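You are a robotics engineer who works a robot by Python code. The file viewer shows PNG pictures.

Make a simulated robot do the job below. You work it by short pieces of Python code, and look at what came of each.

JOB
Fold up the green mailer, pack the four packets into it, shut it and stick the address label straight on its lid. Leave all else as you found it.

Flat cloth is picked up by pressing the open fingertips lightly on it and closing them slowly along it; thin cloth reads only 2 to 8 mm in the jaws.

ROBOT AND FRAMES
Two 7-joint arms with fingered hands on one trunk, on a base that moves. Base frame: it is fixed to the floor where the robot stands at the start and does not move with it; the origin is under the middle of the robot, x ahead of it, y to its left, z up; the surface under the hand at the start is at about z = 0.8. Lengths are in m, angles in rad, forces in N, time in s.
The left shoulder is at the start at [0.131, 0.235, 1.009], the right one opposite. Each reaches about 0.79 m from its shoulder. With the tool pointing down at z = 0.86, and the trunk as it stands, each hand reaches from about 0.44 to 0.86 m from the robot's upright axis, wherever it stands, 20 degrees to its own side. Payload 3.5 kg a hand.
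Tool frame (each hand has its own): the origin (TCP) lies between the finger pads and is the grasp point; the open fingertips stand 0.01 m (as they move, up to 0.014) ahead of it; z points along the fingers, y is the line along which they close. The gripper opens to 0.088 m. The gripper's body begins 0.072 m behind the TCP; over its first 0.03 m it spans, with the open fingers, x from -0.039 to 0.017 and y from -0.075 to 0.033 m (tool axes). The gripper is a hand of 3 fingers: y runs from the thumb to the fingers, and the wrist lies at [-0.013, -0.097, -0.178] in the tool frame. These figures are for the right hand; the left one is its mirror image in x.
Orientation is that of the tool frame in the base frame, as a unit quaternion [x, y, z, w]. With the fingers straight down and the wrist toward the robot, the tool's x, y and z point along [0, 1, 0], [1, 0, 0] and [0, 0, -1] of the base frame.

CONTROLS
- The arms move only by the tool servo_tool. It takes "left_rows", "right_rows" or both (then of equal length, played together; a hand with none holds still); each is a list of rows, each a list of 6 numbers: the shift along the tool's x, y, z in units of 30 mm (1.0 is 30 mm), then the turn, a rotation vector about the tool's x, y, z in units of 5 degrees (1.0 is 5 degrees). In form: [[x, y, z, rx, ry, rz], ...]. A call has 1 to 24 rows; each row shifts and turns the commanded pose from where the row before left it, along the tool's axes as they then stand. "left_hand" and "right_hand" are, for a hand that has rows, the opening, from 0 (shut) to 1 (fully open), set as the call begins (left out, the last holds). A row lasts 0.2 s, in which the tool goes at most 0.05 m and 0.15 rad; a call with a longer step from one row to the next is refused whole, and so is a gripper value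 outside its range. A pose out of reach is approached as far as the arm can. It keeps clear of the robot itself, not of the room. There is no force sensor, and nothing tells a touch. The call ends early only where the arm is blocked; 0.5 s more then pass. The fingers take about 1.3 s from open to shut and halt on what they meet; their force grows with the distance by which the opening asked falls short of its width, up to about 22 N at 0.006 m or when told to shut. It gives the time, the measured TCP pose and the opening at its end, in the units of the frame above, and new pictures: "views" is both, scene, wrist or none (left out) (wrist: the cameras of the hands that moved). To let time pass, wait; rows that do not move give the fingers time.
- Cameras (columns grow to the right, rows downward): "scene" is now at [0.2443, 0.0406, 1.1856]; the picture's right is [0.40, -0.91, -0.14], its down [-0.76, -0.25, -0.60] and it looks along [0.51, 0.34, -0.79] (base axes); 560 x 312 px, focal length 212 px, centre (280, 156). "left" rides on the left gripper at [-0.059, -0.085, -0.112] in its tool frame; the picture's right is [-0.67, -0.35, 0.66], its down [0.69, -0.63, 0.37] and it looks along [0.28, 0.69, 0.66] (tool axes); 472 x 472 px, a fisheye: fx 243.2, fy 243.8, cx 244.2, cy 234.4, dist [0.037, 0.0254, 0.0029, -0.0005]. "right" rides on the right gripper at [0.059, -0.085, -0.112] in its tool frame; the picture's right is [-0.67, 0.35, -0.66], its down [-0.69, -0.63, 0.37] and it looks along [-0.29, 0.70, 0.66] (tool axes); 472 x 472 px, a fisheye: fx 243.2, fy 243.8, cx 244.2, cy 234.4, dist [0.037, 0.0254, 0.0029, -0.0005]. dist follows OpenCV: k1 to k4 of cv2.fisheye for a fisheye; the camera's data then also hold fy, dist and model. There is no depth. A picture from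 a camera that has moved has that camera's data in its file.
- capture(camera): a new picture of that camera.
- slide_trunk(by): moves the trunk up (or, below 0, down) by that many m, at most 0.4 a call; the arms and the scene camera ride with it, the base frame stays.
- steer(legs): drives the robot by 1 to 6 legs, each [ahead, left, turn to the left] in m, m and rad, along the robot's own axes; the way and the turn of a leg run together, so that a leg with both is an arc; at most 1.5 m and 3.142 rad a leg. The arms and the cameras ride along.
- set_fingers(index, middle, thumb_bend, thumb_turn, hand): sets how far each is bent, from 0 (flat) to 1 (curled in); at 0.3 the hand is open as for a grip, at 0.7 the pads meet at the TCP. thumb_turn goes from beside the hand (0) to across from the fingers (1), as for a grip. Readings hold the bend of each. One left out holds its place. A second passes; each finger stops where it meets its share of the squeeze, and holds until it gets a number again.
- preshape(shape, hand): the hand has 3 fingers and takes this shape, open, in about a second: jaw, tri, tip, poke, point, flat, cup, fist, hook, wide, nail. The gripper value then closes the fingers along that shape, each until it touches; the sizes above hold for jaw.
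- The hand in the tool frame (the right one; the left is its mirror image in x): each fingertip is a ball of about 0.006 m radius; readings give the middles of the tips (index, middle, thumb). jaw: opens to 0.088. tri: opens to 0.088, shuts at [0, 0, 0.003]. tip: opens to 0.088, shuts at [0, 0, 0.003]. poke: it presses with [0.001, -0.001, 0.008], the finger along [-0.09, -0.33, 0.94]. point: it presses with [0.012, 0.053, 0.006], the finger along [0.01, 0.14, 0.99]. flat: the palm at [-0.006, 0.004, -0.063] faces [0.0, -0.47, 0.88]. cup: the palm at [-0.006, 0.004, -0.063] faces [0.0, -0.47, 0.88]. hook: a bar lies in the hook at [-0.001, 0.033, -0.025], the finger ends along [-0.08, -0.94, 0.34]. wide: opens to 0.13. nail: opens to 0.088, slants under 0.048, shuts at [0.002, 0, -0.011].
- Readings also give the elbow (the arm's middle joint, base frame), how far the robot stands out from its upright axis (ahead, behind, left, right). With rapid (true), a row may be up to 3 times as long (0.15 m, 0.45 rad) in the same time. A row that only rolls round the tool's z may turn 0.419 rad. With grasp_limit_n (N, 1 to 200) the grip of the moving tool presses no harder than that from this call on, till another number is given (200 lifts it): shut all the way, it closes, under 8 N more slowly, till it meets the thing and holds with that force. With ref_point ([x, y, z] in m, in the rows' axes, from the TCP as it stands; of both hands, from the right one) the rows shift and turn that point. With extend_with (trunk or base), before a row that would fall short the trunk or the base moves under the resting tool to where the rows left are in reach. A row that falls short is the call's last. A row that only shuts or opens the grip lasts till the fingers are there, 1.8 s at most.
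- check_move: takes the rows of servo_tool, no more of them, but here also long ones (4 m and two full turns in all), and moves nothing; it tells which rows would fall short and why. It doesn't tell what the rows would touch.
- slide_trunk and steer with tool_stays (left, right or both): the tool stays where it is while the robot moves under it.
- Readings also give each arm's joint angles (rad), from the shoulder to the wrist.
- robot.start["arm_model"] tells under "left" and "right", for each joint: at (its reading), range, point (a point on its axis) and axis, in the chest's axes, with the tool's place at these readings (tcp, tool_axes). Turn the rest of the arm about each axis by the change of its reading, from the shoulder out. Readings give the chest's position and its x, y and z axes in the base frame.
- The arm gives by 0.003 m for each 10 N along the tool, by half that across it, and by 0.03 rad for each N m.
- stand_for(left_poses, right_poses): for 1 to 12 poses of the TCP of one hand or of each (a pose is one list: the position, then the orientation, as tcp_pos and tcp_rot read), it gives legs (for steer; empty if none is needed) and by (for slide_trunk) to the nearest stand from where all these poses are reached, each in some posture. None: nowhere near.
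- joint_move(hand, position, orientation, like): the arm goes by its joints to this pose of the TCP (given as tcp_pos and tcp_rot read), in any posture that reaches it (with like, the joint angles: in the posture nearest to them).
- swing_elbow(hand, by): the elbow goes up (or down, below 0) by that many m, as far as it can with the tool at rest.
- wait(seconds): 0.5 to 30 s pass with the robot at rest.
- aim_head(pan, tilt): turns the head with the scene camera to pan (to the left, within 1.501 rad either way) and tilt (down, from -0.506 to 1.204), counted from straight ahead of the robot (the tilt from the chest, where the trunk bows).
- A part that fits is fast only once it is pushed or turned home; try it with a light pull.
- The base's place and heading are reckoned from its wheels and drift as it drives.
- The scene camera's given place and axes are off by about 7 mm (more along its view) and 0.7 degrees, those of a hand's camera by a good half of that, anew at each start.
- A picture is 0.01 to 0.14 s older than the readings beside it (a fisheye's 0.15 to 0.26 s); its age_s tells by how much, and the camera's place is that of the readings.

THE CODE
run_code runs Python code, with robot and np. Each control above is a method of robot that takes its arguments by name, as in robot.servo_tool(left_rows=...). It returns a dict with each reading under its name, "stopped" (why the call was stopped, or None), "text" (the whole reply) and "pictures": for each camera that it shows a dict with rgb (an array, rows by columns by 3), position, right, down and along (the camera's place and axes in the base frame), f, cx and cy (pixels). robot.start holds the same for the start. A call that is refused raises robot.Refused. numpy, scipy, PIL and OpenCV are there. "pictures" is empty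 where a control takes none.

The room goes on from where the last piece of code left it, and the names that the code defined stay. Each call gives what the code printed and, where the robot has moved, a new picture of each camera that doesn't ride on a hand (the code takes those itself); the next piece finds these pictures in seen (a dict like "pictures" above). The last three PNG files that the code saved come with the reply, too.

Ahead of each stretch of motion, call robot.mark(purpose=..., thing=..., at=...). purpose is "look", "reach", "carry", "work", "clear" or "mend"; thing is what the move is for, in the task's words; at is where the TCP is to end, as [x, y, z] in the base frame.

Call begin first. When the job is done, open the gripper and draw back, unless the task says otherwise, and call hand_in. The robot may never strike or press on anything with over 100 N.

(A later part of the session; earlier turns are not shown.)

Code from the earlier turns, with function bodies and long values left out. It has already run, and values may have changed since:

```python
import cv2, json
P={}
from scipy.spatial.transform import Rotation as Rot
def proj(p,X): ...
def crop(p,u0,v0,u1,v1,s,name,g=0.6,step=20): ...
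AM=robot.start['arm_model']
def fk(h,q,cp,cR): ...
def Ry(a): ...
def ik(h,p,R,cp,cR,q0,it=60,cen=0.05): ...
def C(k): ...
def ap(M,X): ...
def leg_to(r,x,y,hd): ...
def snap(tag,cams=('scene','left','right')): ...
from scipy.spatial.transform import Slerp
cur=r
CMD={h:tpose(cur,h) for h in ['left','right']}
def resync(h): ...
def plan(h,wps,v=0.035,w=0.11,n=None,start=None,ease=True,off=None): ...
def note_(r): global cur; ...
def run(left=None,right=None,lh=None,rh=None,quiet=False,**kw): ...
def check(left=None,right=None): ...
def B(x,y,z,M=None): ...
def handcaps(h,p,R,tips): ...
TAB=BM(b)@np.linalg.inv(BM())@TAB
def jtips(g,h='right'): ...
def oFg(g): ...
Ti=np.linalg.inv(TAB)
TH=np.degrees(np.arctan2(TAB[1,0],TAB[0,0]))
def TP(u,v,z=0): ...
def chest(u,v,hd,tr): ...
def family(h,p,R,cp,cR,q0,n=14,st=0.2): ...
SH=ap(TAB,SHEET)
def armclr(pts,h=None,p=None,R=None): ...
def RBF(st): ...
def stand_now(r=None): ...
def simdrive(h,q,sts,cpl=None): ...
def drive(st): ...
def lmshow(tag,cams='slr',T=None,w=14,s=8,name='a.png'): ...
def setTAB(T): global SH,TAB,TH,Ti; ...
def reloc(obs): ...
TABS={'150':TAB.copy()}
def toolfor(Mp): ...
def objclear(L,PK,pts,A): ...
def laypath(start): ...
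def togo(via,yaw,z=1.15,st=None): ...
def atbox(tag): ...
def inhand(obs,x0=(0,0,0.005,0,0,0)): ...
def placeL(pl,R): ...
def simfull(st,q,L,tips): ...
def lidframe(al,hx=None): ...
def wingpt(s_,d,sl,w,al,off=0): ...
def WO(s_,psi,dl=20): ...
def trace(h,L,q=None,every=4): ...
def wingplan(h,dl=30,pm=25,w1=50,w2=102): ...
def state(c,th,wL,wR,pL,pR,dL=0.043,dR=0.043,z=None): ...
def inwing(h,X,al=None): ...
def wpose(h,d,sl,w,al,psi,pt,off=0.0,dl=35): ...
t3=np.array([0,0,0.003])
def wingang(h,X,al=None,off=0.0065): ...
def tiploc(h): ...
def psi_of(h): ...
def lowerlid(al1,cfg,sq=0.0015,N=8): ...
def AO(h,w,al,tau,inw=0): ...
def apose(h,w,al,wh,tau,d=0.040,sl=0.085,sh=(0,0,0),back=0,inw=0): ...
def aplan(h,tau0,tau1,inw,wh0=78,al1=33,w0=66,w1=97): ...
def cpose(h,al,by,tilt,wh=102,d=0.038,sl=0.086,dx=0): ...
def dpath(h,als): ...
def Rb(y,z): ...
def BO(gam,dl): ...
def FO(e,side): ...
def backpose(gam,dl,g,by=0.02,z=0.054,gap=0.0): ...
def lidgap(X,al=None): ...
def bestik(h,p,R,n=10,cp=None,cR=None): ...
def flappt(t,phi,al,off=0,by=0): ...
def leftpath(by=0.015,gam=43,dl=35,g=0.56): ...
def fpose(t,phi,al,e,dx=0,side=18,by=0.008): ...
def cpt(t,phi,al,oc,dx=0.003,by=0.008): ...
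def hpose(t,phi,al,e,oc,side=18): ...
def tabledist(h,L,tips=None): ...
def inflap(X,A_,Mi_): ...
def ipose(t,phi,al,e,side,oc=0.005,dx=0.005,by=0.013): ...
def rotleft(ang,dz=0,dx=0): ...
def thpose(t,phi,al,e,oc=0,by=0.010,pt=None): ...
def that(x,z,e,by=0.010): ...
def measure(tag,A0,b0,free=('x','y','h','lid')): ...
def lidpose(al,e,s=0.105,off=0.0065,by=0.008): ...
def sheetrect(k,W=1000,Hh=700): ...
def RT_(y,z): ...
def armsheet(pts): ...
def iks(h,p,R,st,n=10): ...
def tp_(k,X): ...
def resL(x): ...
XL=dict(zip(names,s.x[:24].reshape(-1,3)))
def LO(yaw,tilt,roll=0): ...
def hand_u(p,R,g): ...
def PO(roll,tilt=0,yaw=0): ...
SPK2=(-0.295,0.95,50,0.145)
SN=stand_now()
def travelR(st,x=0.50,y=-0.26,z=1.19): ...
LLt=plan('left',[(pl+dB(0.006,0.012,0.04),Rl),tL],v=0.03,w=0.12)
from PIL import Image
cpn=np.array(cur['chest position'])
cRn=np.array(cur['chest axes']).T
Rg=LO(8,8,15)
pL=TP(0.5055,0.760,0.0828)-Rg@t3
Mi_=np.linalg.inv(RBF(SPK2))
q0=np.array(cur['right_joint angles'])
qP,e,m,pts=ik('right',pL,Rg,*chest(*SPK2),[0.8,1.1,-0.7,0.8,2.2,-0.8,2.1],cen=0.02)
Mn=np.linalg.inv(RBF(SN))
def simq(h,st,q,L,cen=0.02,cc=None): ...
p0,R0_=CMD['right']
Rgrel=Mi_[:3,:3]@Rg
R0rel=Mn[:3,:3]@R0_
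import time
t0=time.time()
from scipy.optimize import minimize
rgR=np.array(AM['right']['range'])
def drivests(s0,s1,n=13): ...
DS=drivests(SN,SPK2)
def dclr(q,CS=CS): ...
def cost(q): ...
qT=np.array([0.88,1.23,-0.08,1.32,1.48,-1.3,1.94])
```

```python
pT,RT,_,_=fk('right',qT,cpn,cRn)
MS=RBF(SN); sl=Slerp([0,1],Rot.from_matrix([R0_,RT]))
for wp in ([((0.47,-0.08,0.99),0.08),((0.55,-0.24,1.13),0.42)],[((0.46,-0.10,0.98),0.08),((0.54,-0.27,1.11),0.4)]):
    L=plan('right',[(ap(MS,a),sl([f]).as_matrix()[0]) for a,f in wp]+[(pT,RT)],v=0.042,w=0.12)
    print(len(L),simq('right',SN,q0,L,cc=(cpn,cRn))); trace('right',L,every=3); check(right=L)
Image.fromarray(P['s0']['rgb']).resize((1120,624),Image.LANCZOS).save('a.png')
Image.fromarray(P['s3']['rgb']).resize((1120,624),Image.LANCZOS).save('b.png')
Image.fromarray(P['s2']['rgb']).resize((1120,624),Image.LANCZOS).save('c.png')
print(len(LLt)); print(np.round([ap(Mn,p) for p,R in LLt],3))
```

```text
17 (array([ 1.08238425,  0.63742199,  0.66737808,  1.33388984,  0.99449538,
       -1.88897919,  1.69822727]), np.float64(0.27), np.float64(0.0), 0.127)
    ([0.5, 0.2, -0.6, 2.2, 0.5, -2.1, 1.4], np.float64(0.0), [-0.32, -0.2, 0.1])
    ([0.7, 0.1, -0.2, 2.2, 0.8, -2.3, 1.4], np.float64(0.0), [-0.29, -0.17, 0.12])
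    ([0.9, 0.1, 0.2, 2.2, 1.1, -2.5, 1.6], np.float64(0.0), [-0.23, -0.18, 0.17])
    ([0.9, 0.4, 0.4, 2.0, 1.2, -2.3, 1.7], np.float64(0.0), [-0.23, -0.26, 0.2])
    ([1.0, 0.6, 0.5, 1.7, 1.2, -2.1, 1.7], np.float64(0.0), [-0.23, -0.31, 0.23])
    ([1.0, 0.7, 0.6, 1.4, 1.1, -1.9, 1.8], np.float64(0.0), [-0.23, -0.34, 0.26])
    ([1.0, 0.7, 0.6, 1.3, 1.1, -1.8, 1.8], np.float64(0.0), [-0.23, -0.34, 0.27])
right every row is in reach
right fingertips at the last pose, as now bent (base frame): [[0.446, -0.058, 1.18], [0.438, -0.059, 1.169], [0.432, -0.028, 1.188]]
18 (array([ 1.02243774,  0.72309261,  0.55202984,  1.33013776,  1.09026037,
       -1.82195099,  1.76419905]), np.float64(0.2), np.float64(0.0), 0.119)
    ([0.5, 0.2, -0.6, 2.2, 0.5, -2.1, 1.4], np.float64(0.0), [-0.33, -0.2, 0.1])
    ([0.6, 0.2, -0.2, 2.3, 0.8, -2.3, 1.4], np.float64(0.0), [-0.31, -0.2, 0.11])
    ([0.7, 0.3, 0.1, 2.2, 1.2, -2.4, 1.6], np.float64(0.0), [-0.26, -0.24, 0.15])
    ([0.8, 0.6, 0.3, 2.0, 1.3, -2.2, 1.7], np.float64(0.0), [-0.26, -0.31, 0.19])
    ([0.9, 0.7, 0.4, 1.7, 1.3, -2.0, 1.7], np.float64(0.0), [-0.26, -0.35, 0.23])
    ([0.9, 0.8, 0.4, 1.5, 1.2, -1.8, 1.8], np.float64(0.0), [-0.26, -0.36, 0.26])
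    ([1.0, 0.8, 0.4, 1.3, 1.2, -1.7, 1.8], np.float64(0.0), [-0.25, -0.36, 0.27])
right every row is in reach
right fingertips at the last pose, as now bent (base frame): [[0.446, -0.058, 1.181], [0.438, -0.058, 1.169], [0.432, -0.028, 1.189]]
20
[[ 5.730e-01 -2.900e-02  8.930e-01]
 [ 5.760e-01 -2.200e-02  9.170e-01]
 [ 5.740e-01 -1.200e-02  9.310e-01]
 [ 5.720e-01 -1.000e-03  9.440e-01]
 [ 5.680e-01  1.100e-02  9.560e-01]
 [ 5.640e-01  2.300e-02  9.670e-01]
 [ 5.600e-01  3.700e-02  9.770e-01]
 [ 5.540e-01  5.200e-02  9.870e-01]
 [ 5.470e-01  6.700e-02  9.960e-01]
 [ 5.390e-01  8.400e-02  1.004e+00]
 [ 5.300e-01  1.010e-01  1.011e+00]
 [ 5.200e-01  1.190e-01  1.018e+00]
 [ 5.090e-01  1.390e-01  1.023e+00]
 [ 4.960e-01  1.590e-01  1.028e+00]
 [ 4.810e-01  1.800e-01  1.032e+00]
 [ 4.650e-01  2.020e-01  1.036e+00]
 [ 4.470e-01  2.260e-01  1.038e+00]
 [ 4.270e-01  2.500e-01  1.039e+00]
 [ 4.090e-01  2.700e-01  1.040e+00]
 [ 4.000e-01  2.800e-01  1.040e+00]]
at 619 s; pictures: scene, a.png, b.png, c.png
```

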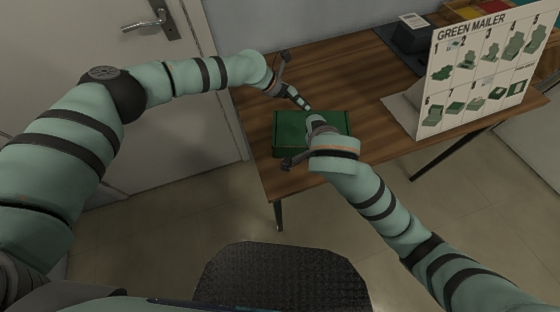

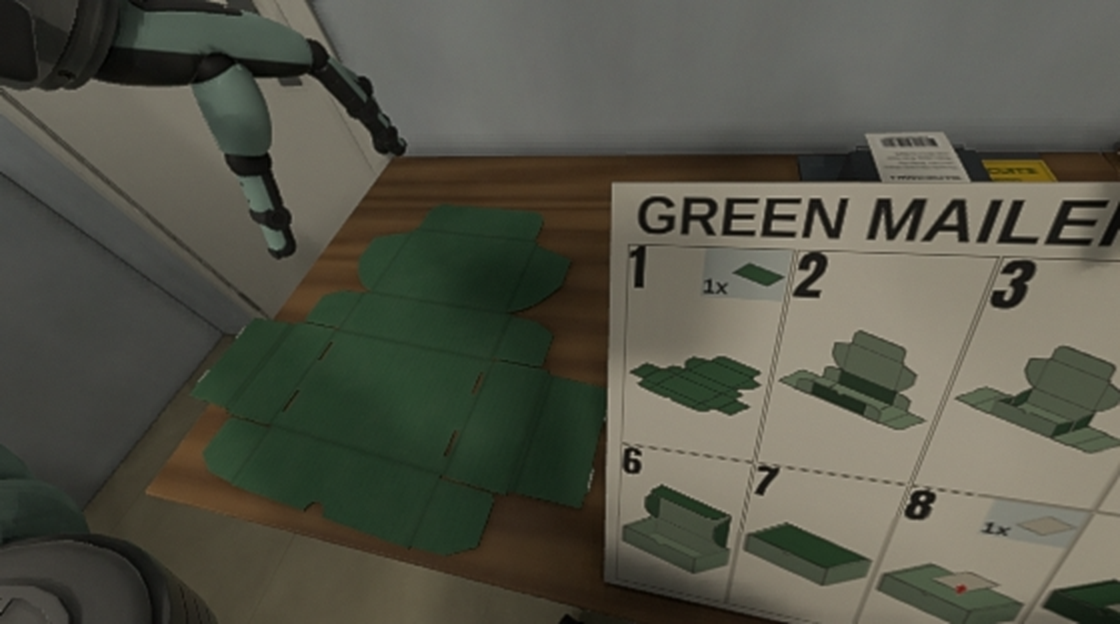

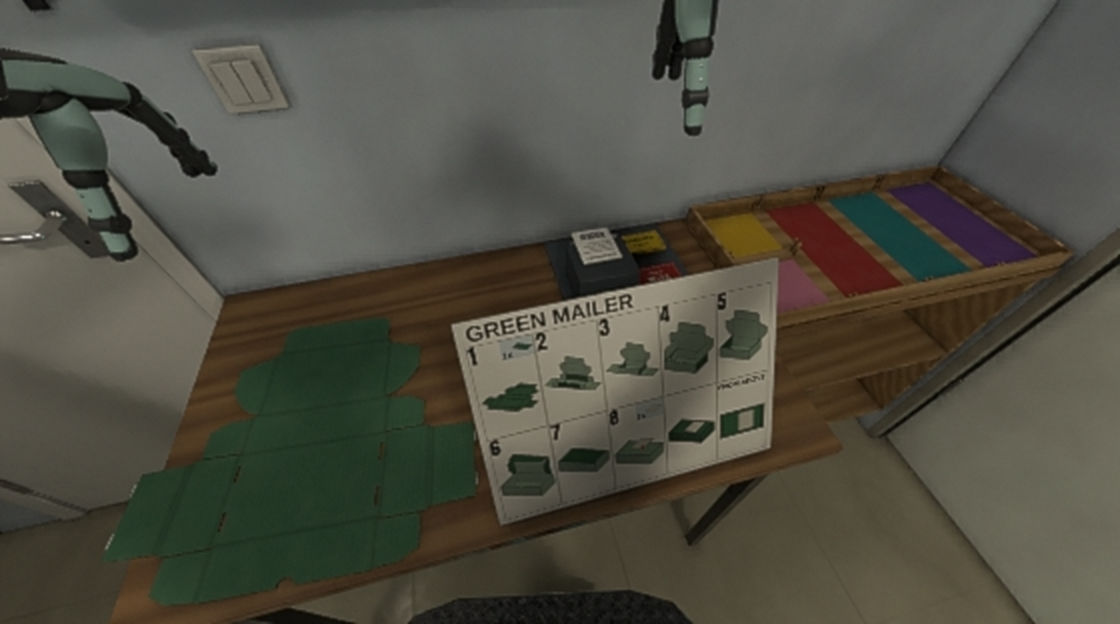

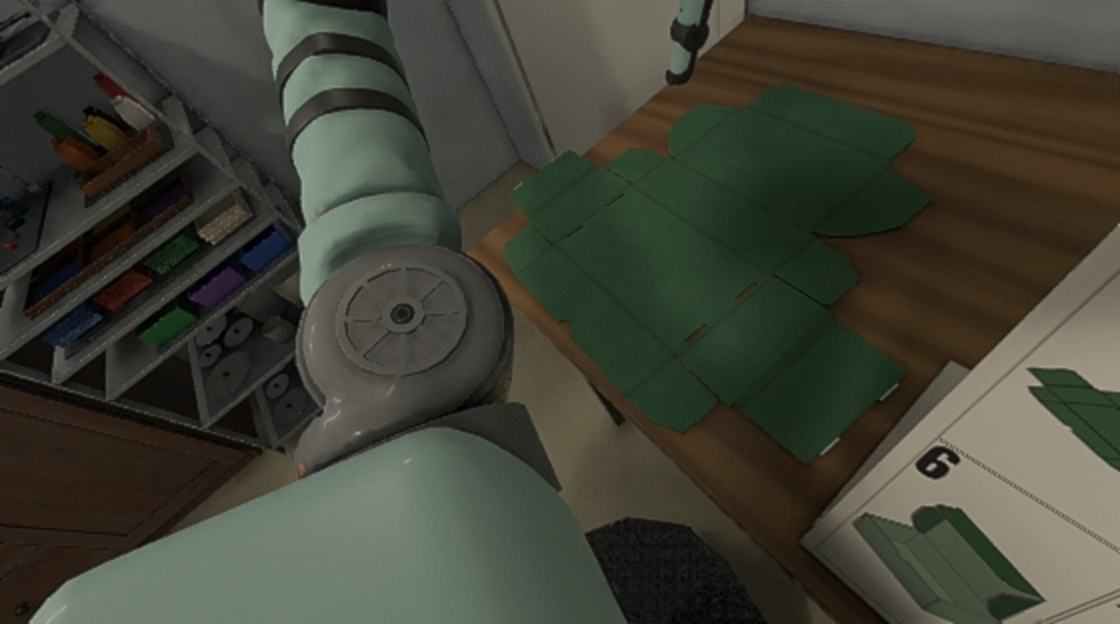

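```python
wp=[((0.47,-0.09,0.985),0.08),((0.55,-0.26,1.125),0.42)]
LR=plan('right',[(ap(MS,a),sl([f]).as_matrix()[0]) for a,f in wp]+[(pT,RT)],v=0.042,w=0.12,n=20)
print(len(LR),simq('right',SN,q0,LR,cc=(cpn,cRn))); check(left=LLt,right=LR)
robot.mark(purpose='reach',thing='address label',at=[float(x) for x in pL])
r=run(left=LLt,right=LR,rh=0.4)
print(cur['right_joint angles'],cur['left_joint angles'],cur['right_shape'],stand_now())
qn=np.array(cur['right_joint angles']); print(dclr(qn).round(3)); print(simdrive('left',np.array(cur['left_joint angles']),[SN,SPK2]))
```

```text
20 (array([ 1.02840106,  0.71370382,  0.56420022,  1.33052456,  1.08056035,
       -1.8297908 ,  1.75778372]), np.float64(0.25), np.float64(0.0), 0.122)
left every row is in reach
left fingertips at the last pose, as now bent (base frame): [[0.355, 0.73, 1.053], [0.369, 0.731, 1.053], [0.357, 0.783, 1.023]]
right every row is in reach
right fingertips at the last pose, as now bent (base frame): [[0.446, -0.058, 1.181], [0.438, -0.059, 1.169], [0.432, -0.028, 1.189]]
left tcp(box) [-84.6 331.5 238.5] err mm [-0.3 -1.2  0.5] deg [-0.  -0.2  0.2] w 0.0498 bend [0.48, 0.48, 0.47, 1.0] 
   tips(box) [[-84.3, 303.4, 251.1], [-69.5, 306.8, 250.7], [-88.7, 356.0, 220.6]]
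right tcp(box) [ 103.7 -453.2  379.7] err mm [-0.7 -0.9 -0.4] deg [0.1 0.  0.2] w 0.0334 bend [0.54, 0.54, 0.55, 1.0] 
   tips(box) [[118.7, -470.5, 375.9], [112.5, -470.8, 364.6], [95.2, -431.1, 385.0]]
[1.093, 0.627, 0.696, 1.344, 0.991, -1.918, 1.691] [0.138, 1.321, 0.117, 1.953, 2.702, -1.269, -0.714] jaw (np.float64(-0.2946126862257005), np.float64(-0.08350017036954666), np.float64(-25.608173031333948), 0.145)
[ 0.157  0.137  0.119  0.106  0.103  0.113  0.129  0.104  0.067  0.025
 -0.006 -0.019 -0.002]
((0.357, [-0.3, 0.95, 50.0, 0.14]), [-0.472, 0.433, 12.196, 0.145])
at 624 s; pictures: scene
```

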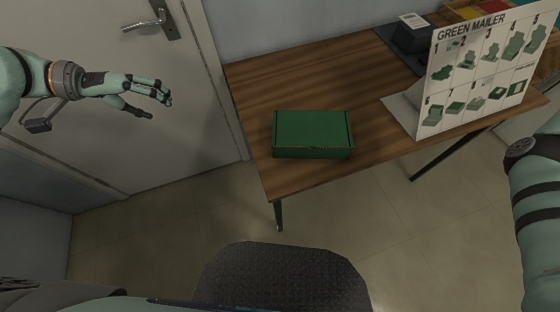

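```python
cpn=np.array(cur['chest position']); cRn=np.array(cur['chest axes']).T
print(cur['right_elbow'])
fam=family('right',*CMD['right'],cpn,cRn,qn,n=14,st=0.2)
fam.sort(key=lambda x:x[0][2])
for q,m,pts in fam: print(q.round(2),round(m,2),'elb',ap(Mn,pts[3]).round(3),pts[3].round(3),dclr(q).min().round(3))
```

```text
[0.1356, 0.1328, 1.0722]
[ 1.44  1.61 -1.22  1.35  1.81 -0.73  1.89] 0.96 elb [ 0.176 -0.509  1.246] [-0.023  0.033  1.246] 0.101
[ 1.33  1.59 -1.07  1.34  1.78 -0.78  1.9 ] 0.97 elb [ 0.177 -0.511  1.236] [-0.022  0.031  1.236] 0.101
[ 1.23  1.57 -0.91  1.34  1.75 -0.83  1.92] 1.0 elb [ 0.179 -0.513  1.225] [-0.021  0.029  1.225] 0.101
[ 1.13  1.54 -0.75  1.33  1.71 -0.89  1.93] 1.03 elb [ 0.181 -0.513  1.212] [-0.018  0.028  1.212] 0.101
[ 1.05  1.49 -0.6   1.33  1.67 -0.96  1.94] 1.06 elb [ 0.185 -0.513  1.197] [-0.015  0.027  1.197] 0.101
[ 0.98  1.43 -0.45  1.32  1.62 -1.04  1.94] 1.06 elb [ 0.19  -0.512  1.181] [-0.009  0.028  1.181] 0.101
[ 0.93  1.37 -0.3   1.32  1.57 -1.13  1.95] 1.06 elb [ 0.197 -0.509  1.163] [-0.002  0.03   1.163] 0.101
[ 0.89  1.29 -0.17  1.32  1.52 -1.23  1.94] 1.06 elb [ 0.206 -0.503  1.145] [0.008 0.034 1.145] 0.101
[ 0.88  1.2  -0.04  1.32  1.46 -1.34  1.93] 1.07 elb [ 0.217 -0.494  1.126] [0.021 0.04  1.126] 0.094
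[ 0.88  1.1   0.09  1.32  1.39 -1.44  1.92] 1.08 elb [ 0.23  -0.481  1.109] [0.036 0.049 1.109] 0.075
[ 0.9   1.01  0.21  1.32  1.33 -1.55  1.89] 1.11 elb [ 0.244 -0.466  1.094] [0.053 0.061 1.094] 0.055
[ 0.93  0.91  0.32  1.32  1.25 -1.65  1.86] 1.14 elb [ 0.26  -0.448  1.082] [0.072 0.076 1.082] 0.035
[ 0.97  0.82  0.44  1.32  1.18 -1.74  1.82] 1.12 elb [ 0.275 -0.429  1.075] [0.091 0.092 1.075] 0.016
[ 1.02  0.73  0.55  1.33  1.09 -1.82  1.76] 1.04 elb [ 0.291 -0.407  1.071] [0.111 0.109 1.071] 0.0
[ 1.08  0.64  0.66  1.33  1.   -1.88  1.7 ] 0.98 elb [ 0.306 -0.385  1.072] [0.13  0.128 1.072] -0.016
[ 1.14  0.57  0.77  1.33  0.9  -1.93  1.63] 0.93 elb [ 0.32  -0.364  1.077] [0.148 0.146 1.077] -0.028
[ 1.21  0.5   0.88  1.34  0.79 -1.96  1.55] 0.9 elb [ 0.332 -0.343  1.085] [0.164 0.163 1.085] -0.044
[ 1.28  0.45  0.99  1.34  0.68 -1.98  1.46] 0.85 elb [ 0.342 -0.325  1.097] [0.178 0.18  1.097] -0.039
[ 1.35  0.4   1.09  1.34  0.57 -1.97  1.36] 0.81 elb [ 0.35  -0.308  1.111] [0.189 0.194 1.111] -0.024
[ 1.43  0.37  1.2   1.35  0.46 -1.96  1.27] 0.77 elb [ 0.357 -0.293  1.126] [0.199 0.207 1.126] -0.007
[ 1.5   0.34  1.3   1.35  0.34 -1.93  1.17] 0.74 elb [ 0.362 -0.281  1.143] [0.206 0.219 1.143] 0.011
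[ 1.57  0.32  1.4   1.35  0.23 -1.89  1.07] 0.73 elb [ 0.365 -0.27   1.161] [0.211 0.228 1.161] 0.03
[ 1.64  0.32  1.5   1.35  0.11 -1.84  0.97] 0.72 elb [ 0.366 -0.262  1.18 ] [0.214 0.236 1.18 ] 0.049
[ 1.72  0.31  1.59  1.35 -0.   -1.79  0.88] 0.71 elb [ 0.366 -0.255  1.199] [0.216 0.243 1.199] 0.069
[ 1.79  0.32  1.69  1.35 -0.11 -1.73  0.78] 0.72 elb [ 0.365 -0.251  1.219] [0.215 0.247 1.219] 0.089
[ 1.86  0.33  1.79  1.35 -0.23 -1.66  0.69] 0.73 elb [ 0.362 -0.249  1.239] [0.213 0.25  1.239] 0.101
[ 1.93  0.35  1.88  1.35 -0.34 -1.59  0.6 ] 0.68 elb [ 0.358 -0.248  1.259] [0.209 0.251 1.259] 0.101
[ 2.    0.38  1.98  1.35 -0.45 -1.51  0.52] 0.59 elb [ 0.353 -0.25   1.278] [0.203 0.251 1.278] 0.101
[ 2.06  0.41  2.07  1.34 -0.55 -1.43  0.43] 0.49 elb [ 0.346 -0.254  1.297] [0.196 0.249 1.297] 0.101
at 624 s; pictures: none, as the robot has not moved
```

```python
def relpose(st0,st1,pR):
    M=RBF(st1)@np.linalg.inv(RBF(st0)); return ap(M,pR[0]),M[:3,:3]@pR[1]
stP=relpose(SN,SPK2,CMD['right'])
pre=pL-Rg[:,2]*0.065
Ld=plan('right',[(pre+[0,0,0.06]-Rg[:,2]*0.01,Rg),(pre,Rg),(pL,Rg)],v=0.035,w=0.12,start=stP)
Lu=plan('right',[(pL+[0,0,0.05],Rg),stP],v=0.035,w=0.12,start=(pL,Rg))
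for i in (1,3,5,7):
    q=fam[i][0]; print(q.round(2))
    for cen in (0.0,0.02,0.05):
        q1,mm,me,cl=simq('right',SPK2,q,Ld,cen=cen); q2,mm2,me2,cl2=simq('right',SPK2,q1,Lu,cen=cen)
        print('   ',cen,q1.round(2),mm,cl,'| back',q2.round(2),cl2,dclr(q2).min().round(3))
simfull(SPK2,fam[3][0],Ld,jtips(0.4))
for f in np.linspace(0,1,6):
    p,R,pts,_=fk('right',qn+(fam[3][0]-qn)*f,cpn,cRn); print(ap(Mn,p).round(3),round(armclr(pts,'right',p,R),3))
```

```text
[ 1.33  1.59 -1.07  1.34  1.78 -0.78  1.9 ]
    0.0 [ 0.98  1.18 -1.15  0.84  2.55 -0.65  1.94] 0.23 0.117 | back [ 1.5   1.64 -1.28  1.37  1.83 -0.72  1.89] 0.124 0.115
    0.02 [ 0.85  1.11 -0.79  0.84  2.22 -0.77  2.1 ] 0.39 0.117 | back [ 1.1   1.55 -0.69  1.35  1.71 -0.91  1.94] 0.123 0.115
    0.05 [ 0.78  1.04 -0.54  0.83  2.02 -0.87  2.18] 0.5 0.115 | back [ 0.95  1.45 -0.39  1.34  1.63 -1.07  1.95] 0.12 0.115
[ 1.13  1.54 -0.75  1.33  1.71 -0.89  1.93]
    0.0 [ 0.87  1.13 -0.87  0.84  2.29 -0.74  2.07] 0.47 0.118 | back [ 1.23  1.6  -0.9   1.36  1.76 -0.83  1.92] 0.124 0.115
    0.02 [ 0.8   1.07 -0.65  0.83  2.11 -0.83  2.15] 0.56 0.116 | back [ 1.03  1.52 -0.56  1.35  1.68 -0.97  1.94] 0.122 0.115
    0.05 [ 0.76  1.02 -0.47  0.83  1.96 -0.91  2.19] 0.62 0.114 | back [ 0.93  1.42 -0.33  1.34  1.61 -1.1   1.95] 0.118 0.115
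[ 0.98  1.43 -0.45  1.32  1.62 -1.04  1.94]
    0.0 [ 0.78  1.04 -0.53  0.83  2.01 -0.88  2.18] 0.71 0.115 | back [ 1.01  1.5  -0.51  1.34  1.66 -1.    1.95] 0.12 0.115
    0.02 [ 0.76  1.01 -0.44  0.83  1.94 -0.92  2.2 ] 0.69 0.113 | back [ 0.95  1.44 -0.37  1.34  1.62 -1.08  1.95] 0.118 0.115
    0.05 [ 0.74  0.97 -0.34  0.83  1.87 -0.97  2.22] 0.68 0.111 | back [ 0.9   1.36 -0.23  1.34  1.57 -1.17  1.95] 0.115 0.115
[ 0.89  1.29 -0.17  1.32  1.52 -1.23  1.94]
    0.0 [ 0.72  0.91 -0.18  0.83  1.74 -1.05  2.24] 0.59 0.105 | back [ 0.89  1.33 -0.17  1.34  1.54 -1.22  1.95] 0.11 0.115
    0.02 [ 0.72  0.9  -0.16  0.83  1.73 -1.06  2.24] 0.59 0.104 | back [ 0.88  1.29 -0.12  1.34  1.52 -1.26  1.95] 0.108 0.115
    0.05 [ 0.72  0.89 -0.13  0.83  1.71 -1.07  2.24] 0.59 0.103 | back [ 0.87  1.24 -0.04  1.33  1.49 -1.32  1.95] 0.106 0.108
margin 0.58 err 0.0000 {'sheet': (0.116, 'upper', 14), 'gus': (0.204, 'upper', 14), 'table': (0.039, 'f1', 14), 'wall': (0.051, 'cam', 14), 'cab': (0.097, 'wr', 11), 'block': (-0.001, 'f1', 14)} [ 0.79  1.05 -0.57  0.83  2.04 -0.86  2.17]
[ 0.636 -0.492  1.185] 0.173
[ 0.649 -0.461  1.253] 0.216
[ 0.657 -0.43   1.277] 0.231
[ 0.662 -0.417  1.264] 0.215
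[ 0.658 -0.437  1.227] 0.183
[ 0.64  -0.491  1.182] 0.168
at 624 s; pictures: none, as the robot has not moved
```

```python
p_,R_=CMD['right']
r=note_(robot.joint_move(hand='right',position=[float(x) for x in p_],orientation=[float(x) for x in Rot.from_matrix(R_).as_quat()],like=[float(x) for x in fam[4][0]]))
print(r['text'][:200]); resync('right'); qn=np.array(cur['right_joint angles']); print(qn,cur['right_elbow'],dclr(qn).round(3),cur['stands out'],stand_now())
```

```text
t: 626.0
left_tcp_pos: [0.3581, 0.7582, 1.041]
left_tcp_rot: [0.965, 0.028, 0.006, 0.259]
left_gripper_width: 0.0498
left_shape: jaw
left_bend: [0.48, 0.48, 0.47, 1.0]
left_fingertips: [[-0.0052, 0.03
[ 1.087  1.538 -0.658  1.351  1.703 -0.941  1.941] [-0.0187, 0.0275, 1.2035] [0.165 0.146 0.128 0.116 0.113 0.122 0.139 0.133 0.139 0.147 0.157 0.18
 0.195] [0.669, 0.249, 0.602, 0.579] (np.float64(-0.29463645133388705), np.float64(-0.08340303531082488), np.float64(-25.608173031333948), 0.145)
at 626 s; pictures: scene
```

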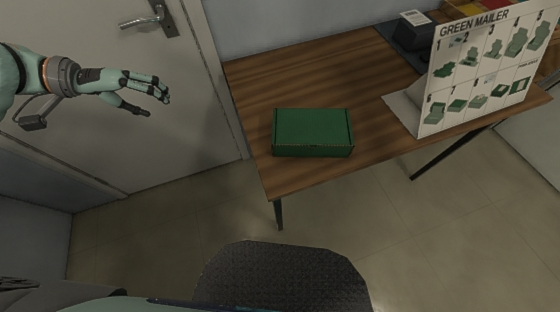

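```python
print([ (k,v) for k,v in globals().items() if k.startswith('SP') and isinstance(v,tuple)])
robot.mark(purpose='reach',thing='address label',at=[float(x) for x in pL])
r=drive(SPK2); print(r['stopped']); note_(robot.wait(seconds=0.5)); snap('207'); lmshow('207')
Image.fromarray(np.hstack([P['l207']['rgb'],P['r207']['rgb']])).save('b.png')
Image.fromarray(P['s207']['rgb']).resize((1120,624),Image.LANCZOS).save('c.png')
```

```text
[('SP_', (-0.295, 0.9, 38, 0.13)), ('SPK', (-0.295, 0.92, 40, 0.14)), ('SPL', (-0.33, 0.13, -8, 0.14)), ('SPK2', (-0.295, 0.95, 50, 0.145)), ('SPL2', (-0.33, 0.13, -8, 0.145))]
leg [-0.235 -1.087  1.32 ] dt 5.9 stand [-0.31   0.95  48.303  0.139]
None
at 632 s; pictures: scene, a.png, b.png, c.png
```

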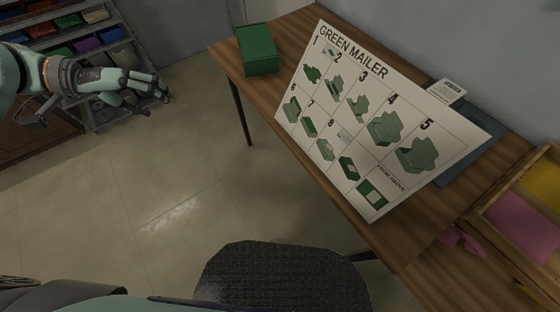

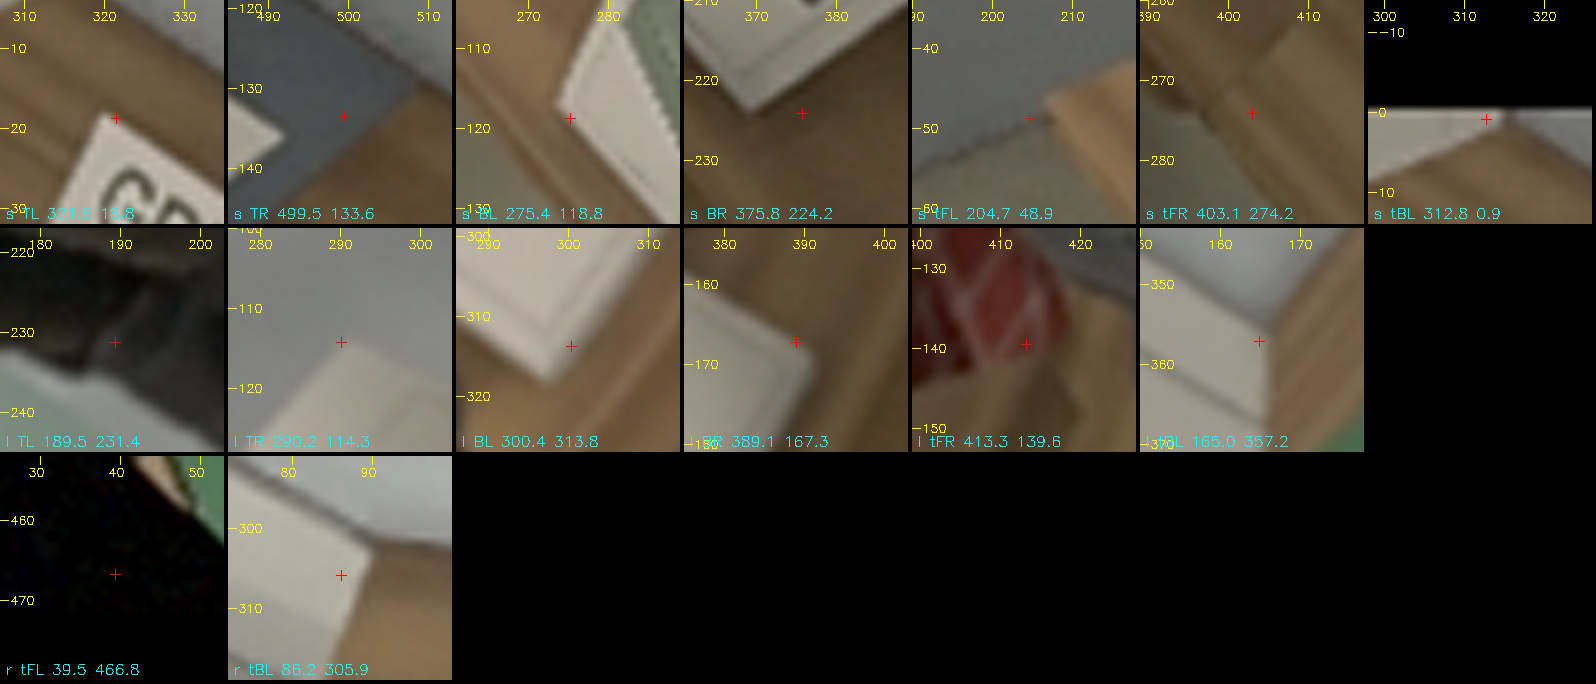

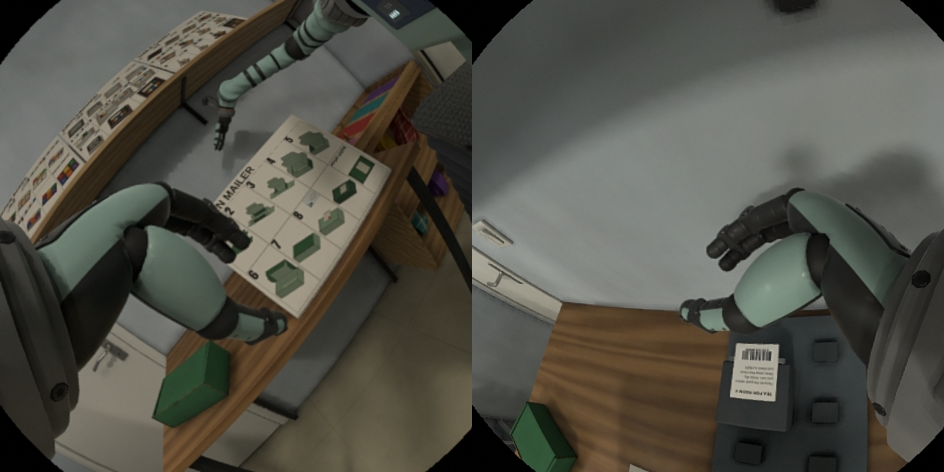

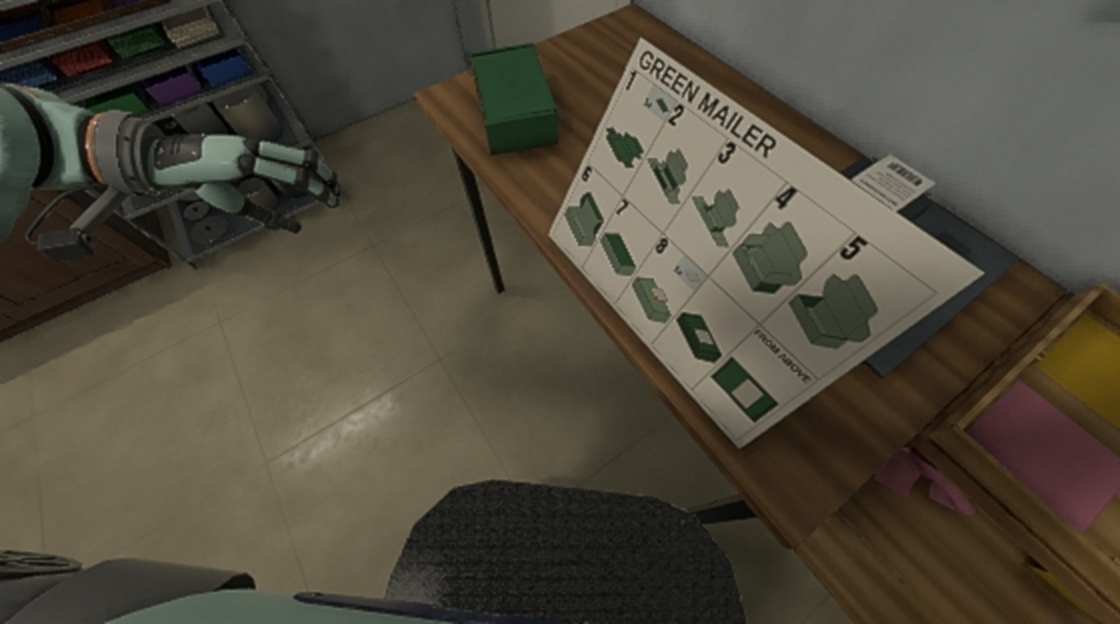

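```python
T2=reloc([('s207','TL',320.0,18.3),('s207','TR',492.2,136.2),('s207','BL',273.8,117.2),('s207','BR',369.3,223.9),('s207','tFL',206.8,45.7),('l207','BL',298,318.5),('l207','BR',391.3,169.3),('r207','tBL',90,303.2)])
setTAB(T2); TABS['207']=TAB.copy(); print(np.round(stand_now(),3))
def showXL(key,roi,s,name,T=None,g=0.8):
    T=TAB if T is None else T; p=C(key); o=crop(p,*roi,s,None,g=g,step=10)
    for n,X in XL.items():
        u,v=proj(p,ap(T,X)); cv2.drawMarker(o,(int((u-roi[0])*s),int((v-roi[1])*s)),(255,0,0),cv2.MARKER_CROSS,9,1); print(n,round(u,1),round(v,1),end='; ')
    Image.fromarray(o).save(name); print()
showXL('r207',(230,325,340,445),9,'a.png'); showXL('s207',(415,65,485,120),14,'b.png')
```

```text
drift [ 0.015   0.0101 -1.8185] res [[0.2, -0.3], [-0.3, -0.3], [-0.2, -0.2], [-0.2, 0.5], [0.0, 0.6], [-0.4, -0.7], [0.5, -0.5], [-1.2, -0.8]]
[-0.294  0.97  50.122  0.139]
EL 263.5 342.3; ER 305.8 343.4; NL 256.4 396.2; NR 302.3 400.5; BOR 312.2 357.7; BIR 312.0 362.2; BOL 255.2 355.2; BC 317.1 363.8; 
EL 445.7 77.4; ER 468.2 92.0; NL 425.7 90.3; NR 448.5 106.4; BOR 467.0 98.1; BIR 465.5 99.2; BOL 437.2 78.4; BC 467.3 101.6; 
at 632 s; pictures: a.png, b.png
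```

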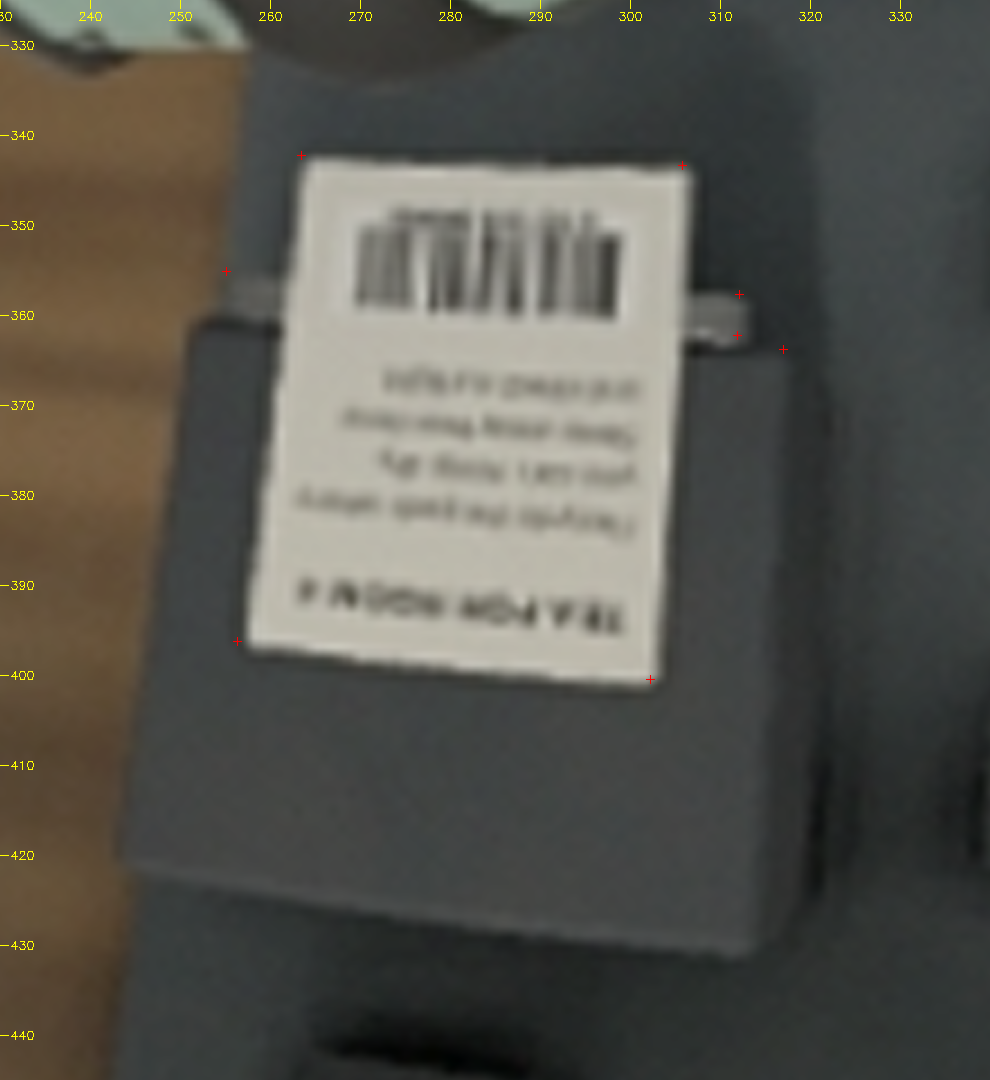

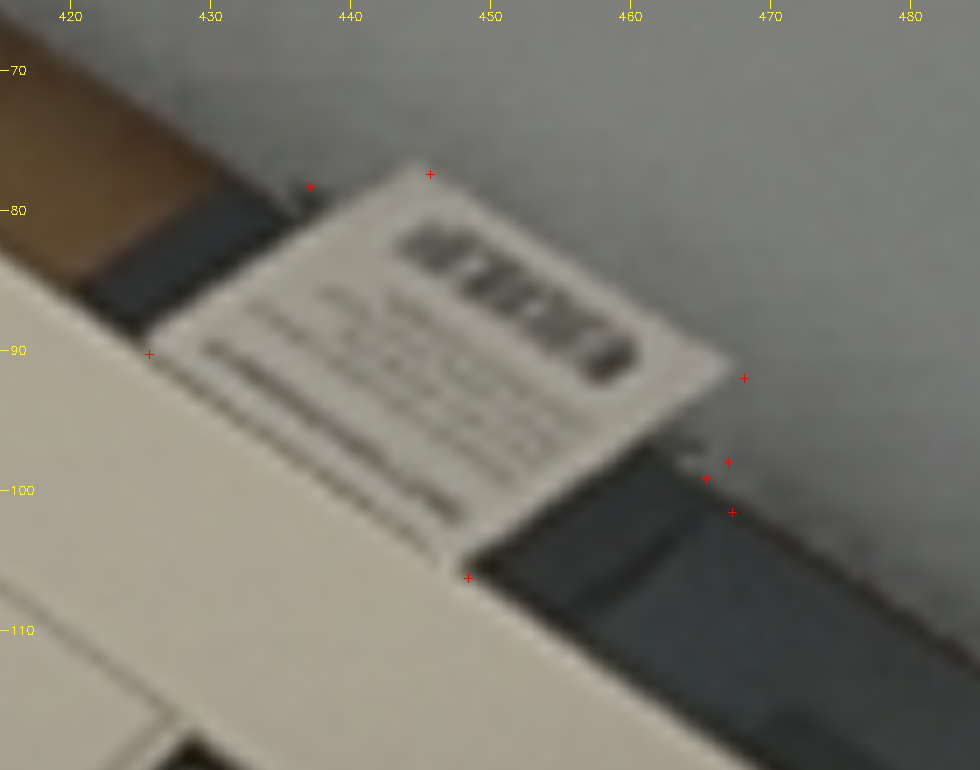

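```python
crop(C('s207'),305,120,420,225,10,'a.png',g=0.8,step=20)
crop(C('l207'),300,135,395,245,10,'b.png',g=0.8,step=20);
```

```text
at 632 s; pictures: a.png, b.png
```

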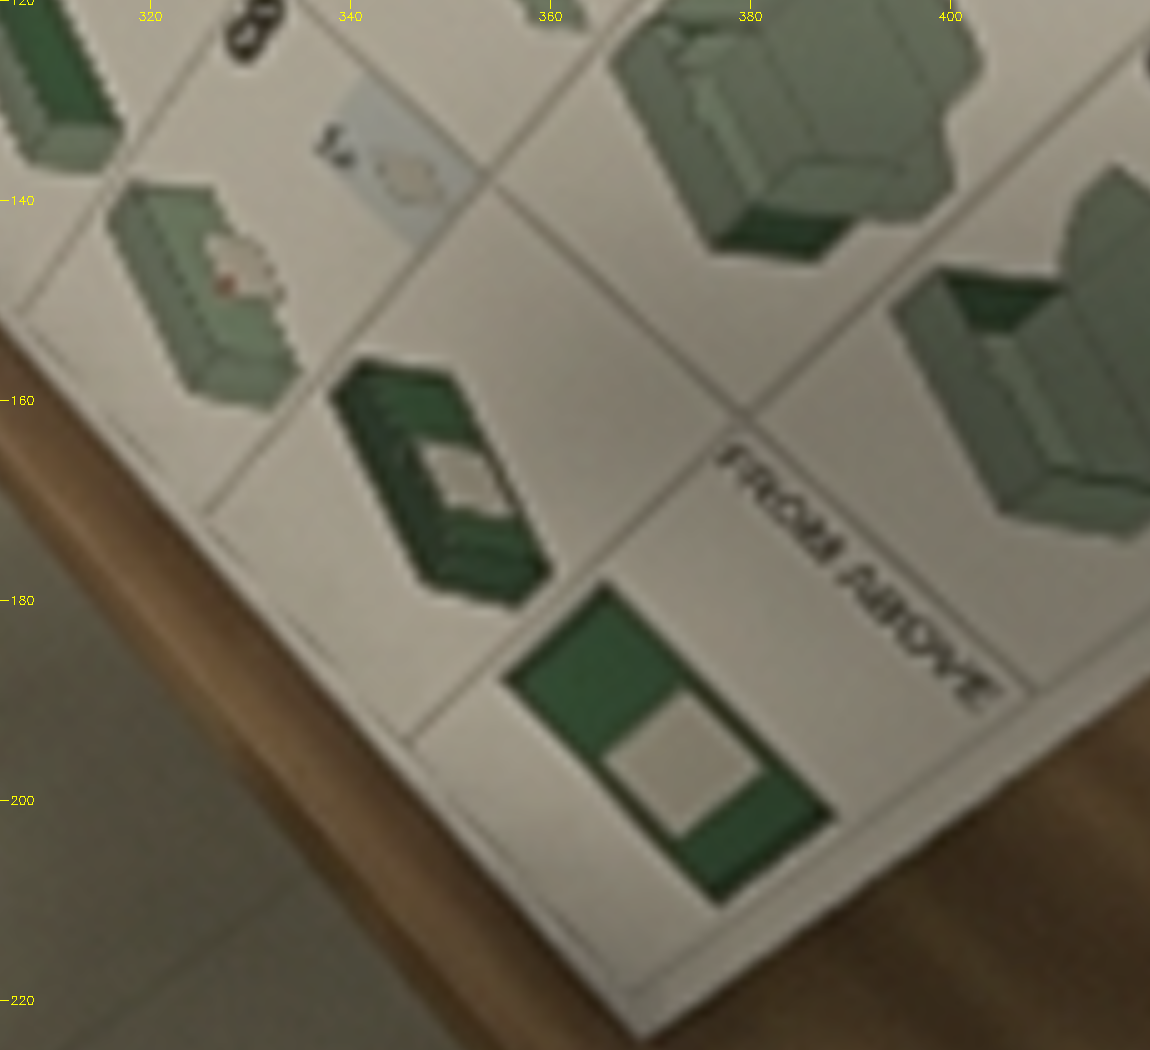

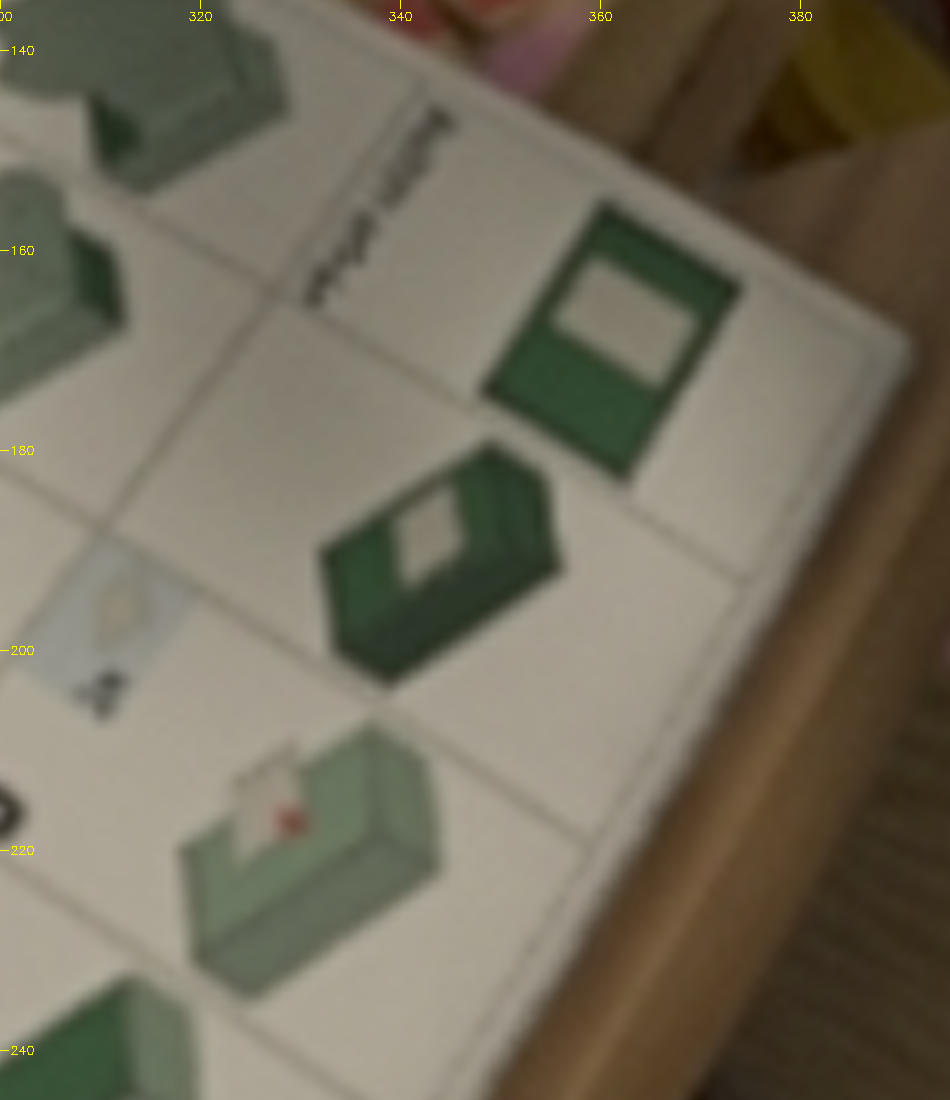

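```python
def labclr(p,R,tips,T=None):
    Tinv=np.linalg.inv(TAB if T is None else T); best={}
    for a,b_,r_,n in handcaps('right',p,R,tips):
        X=ap(Tinv,np.linspace(a,b_,12))
        bx=lambda lo,hi:np.linalg.norm(np.maximum(np.maximum(np.array(lo)-X,X-np.array(hi)),0),axis=1).min()-r_
        for k,d in {'bar':bx((0.483,-0.8025,0.0747),(0.491,-0.7016,0.0827)),'block':bx((0.36,-0.812,0),(0.483,-0.693,0.082)),'label':bx((0.42,-0.79,0.0826),(0.5153,-0.714,0.083)),'wall':0.595-X[:,0].max()-r_,'mat':X[:,2].min()-0.02-r_}.items():
            if d<best.get(k,(9,))[0]: best[k]=(float(d),n)
    return {k:(round(v[0]*1000,1),v[1]) for k,v in best.items()}
for ori_ in [(8,8,15),(8,8,5),(4,8,10),(0,8,10),(0,5,0),(4,5,20)]:
  for u in (0.5055,0.5075):
    Rg=LO(*ori_); pL=TP(u,0.760,0.0828)-Rg@t3
    print(ori_,u,'open',labclr(pL,Rg,jtips(0.33)),'\n      shut',{k:v for k,v in labclr(pL,Rg,jtips(0.0)).items() if k in('bar','block')},[ap(Ti,pL+Rg@np.array(t)).round(4).tolist() for t in jtips(0)])
```

```text
(8, 8, 15) 0.5055 open {'bar': (11.3, 'tip1'), 'block': (5.1, 'f1'), 'label': (11.6, 'tip0'), 'wall': (50.8, 'cam'), 'mat': (20.6, 'f1')} 
      shut {'bar': (1.1, 'tip1'), 'block': (4.0, 'f1')} [[0.5117, -0.7615, 0.0783], [0.4983, -0.7601, 0.0748], [0.5037, -0.7598, 0.0896]]
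(8, 8, 15) 0.5075 open {'bar': (12.6, 'tip1'), 'block': (7.0, 'f1'), 'label': (11.7, 'tip0'), 'wall': (48.8, 'cam'), 'mat': (20.6, 'f1')} 
      shut {'bar': (3.1, 'tip1'), 'block': (5.9, 'f1')} [[0.5137, -0.7615, 0.0783], [0.5003, -0.7601, 0.0748], [0.5057, -0.7598, 0.0896]]
(8, 8, 5) 0.5055 open {'bar': (8.5, 'tip1'), 'block': (-0.7, 'f1'), 'label': (13.1, 'tip0'), 'wall': (34.7, 'cam'), 'mat': (21.2, 'f1')} 
      shut {'bar': (-0.5, 'tip1'), 'block': (-1.0, 'f1')} [[0.5108, -0.7615, 0.0773], [0.497, -0.7598, 0.0761], [0.5049, -0.7599, 0.0898]]
(8, 8, 5) 0.5075 open {'bar': (9.5, 'tip1'), 'block': (1.3, 'f1'), 'label': (13.1, 'tip0'), 'wall': (32.7, 'cam'), 'mat': (21.2, 'f1')} 
      shut {'bar': (1.4, 'tip1'), 'block': (0.9, 'f1')} [[0.5128, -0.7615, 0.0773], [0.499, -0.7598, 0.0761], [0.5069, -0.7599, 0.0898]]
(4, 8, 10) 0.5055 open {'bar': (10.0, 'tip1'), 'block': (6.0, 'f1'), 'label': (12.4, 'tip0'), 'wall': (35.3, 'cam'), 'mat': (20.8, 'f1')} 
      shut {'bar': (0.4, 'tip1'), 'block': (5.2, 'f1')} [[0.5114, -0.7611, 0.0778], [0.4976, -0.7605, 0.0754], [0.5043, -0.7599, 0.0898]]
(4, 8, 10) 0.5075 open {'bar': (11.2, 'tip1'), 'block': (8.0, 'f1'), 'label': (12.4, 'tip0'), 'wall': (33.3, 'cam'), 'mat': (20.8, 'f1')} 
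      shut {'bar': (2.4, 'tip1'), 'block': (7.2, 'f1')} [[0.5134, -0.7611, 0.0778], [0.4996, -0.7605, 0.0754], [0.5063, -0.7599, 0.0898]]
(0, 8, 10) 0.5055 open {'bar': (10.1, 'tip1'), 'block': (9.8, 'f1'), 'label': (12.4, 'tip0'), 'wall': (28.2, 'cam'), 'mat': (20.8, 'f1')} 
      shut {'bar': (0.5, 'tip1'), 'block': (8.5, 'tip1')} [[0.5115, -0.7607, 0.0778], [0.4977, -0.761, 0.0754], [0.5043, -0.76, 0.0898]]
(0, 8, 10) 0.5075 open {'bar': (11.3, 'tip1'), 'block': (11.8, 'f1'), 'label': (12.4, 'tip0'), 'wall': (26.2, 'cam'), 'mat': (20.8, 'f1')} 
      shut {'bar': (2.5, 'tip1'), 'block': (10.5, 'tip1')} [[0.5135, -0.7607, 0.0778], [0.4997, -0.761, 0.0754], [0.5063, -0.76, 0.0898]]
(0, 5, 0) 0.5055 open {'bar': (7.3, 'tip1'), 'block': (4.0, 'f1'), 'label': (13.7, 'tip0'), 'wall': (12.5, 'cam'), 'mat': (20.1, 'f1')} 
      shut {'bar': (-0.8, 'tip1'), 'block': (4.0, 'f1')} [[0.5105, -0.7605, 0.0768], [0.4965, -0.7605, 0.0768], [0.5055, -0.7604, 0.0899]]
(0, 5, 0) 0.5075 open {'bar': (8.2, 'tip1'), 'block': (6.0, 'f1'), 'label': (13.7, 'tip0'), 'wall': (10.5, 'cam'), 'mat': (20.1, 'f1')} 
      shut {'bar': (1.2, 'tip1'), 'block': (6.0, 'f1')} [[0.5125, -0.7605, 0.0768], [0.4985, -0.7605, 0.0768], [0.5075, -0.7604, 0.0899]]
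(4, 5, 20) 0.5055 open {'bar': (13.0, 'tip1'), 'block': (11.6, 'f1'), 'label': (10.9, 'tip0'), 'wall': (52.6, 'cam'), 'mat': (18.9, 'f1')} 
      shut {'bar': (1.9, 'tip1'), 'block': (9.9, 'tip1')} [[0.5122, -0.7608, 0.0789], [0.4991, -0.7603, 0.0741], [0.5031, -0.7603, 0.0894]]
(4, 5, 20) 0.5075 open {'bar': (14.4, 'tip1'), 'block': (13.5, 'f1'), 'label': (11.2, 'tip0'), 'wall': (50.6, 'cam'), 'mat': (18.9, 'f1')} 
      shut {'bar': (3.9, 'tip1'), 'block': (11.9, 'tip1')} [[0.5142, -0.7608, 0.0789], [0.5011, -0.7603, 0.0741], [0.5051, -0.7603, 0.0894]]
at 632 s; pictures: none, as the robot has not moved
```

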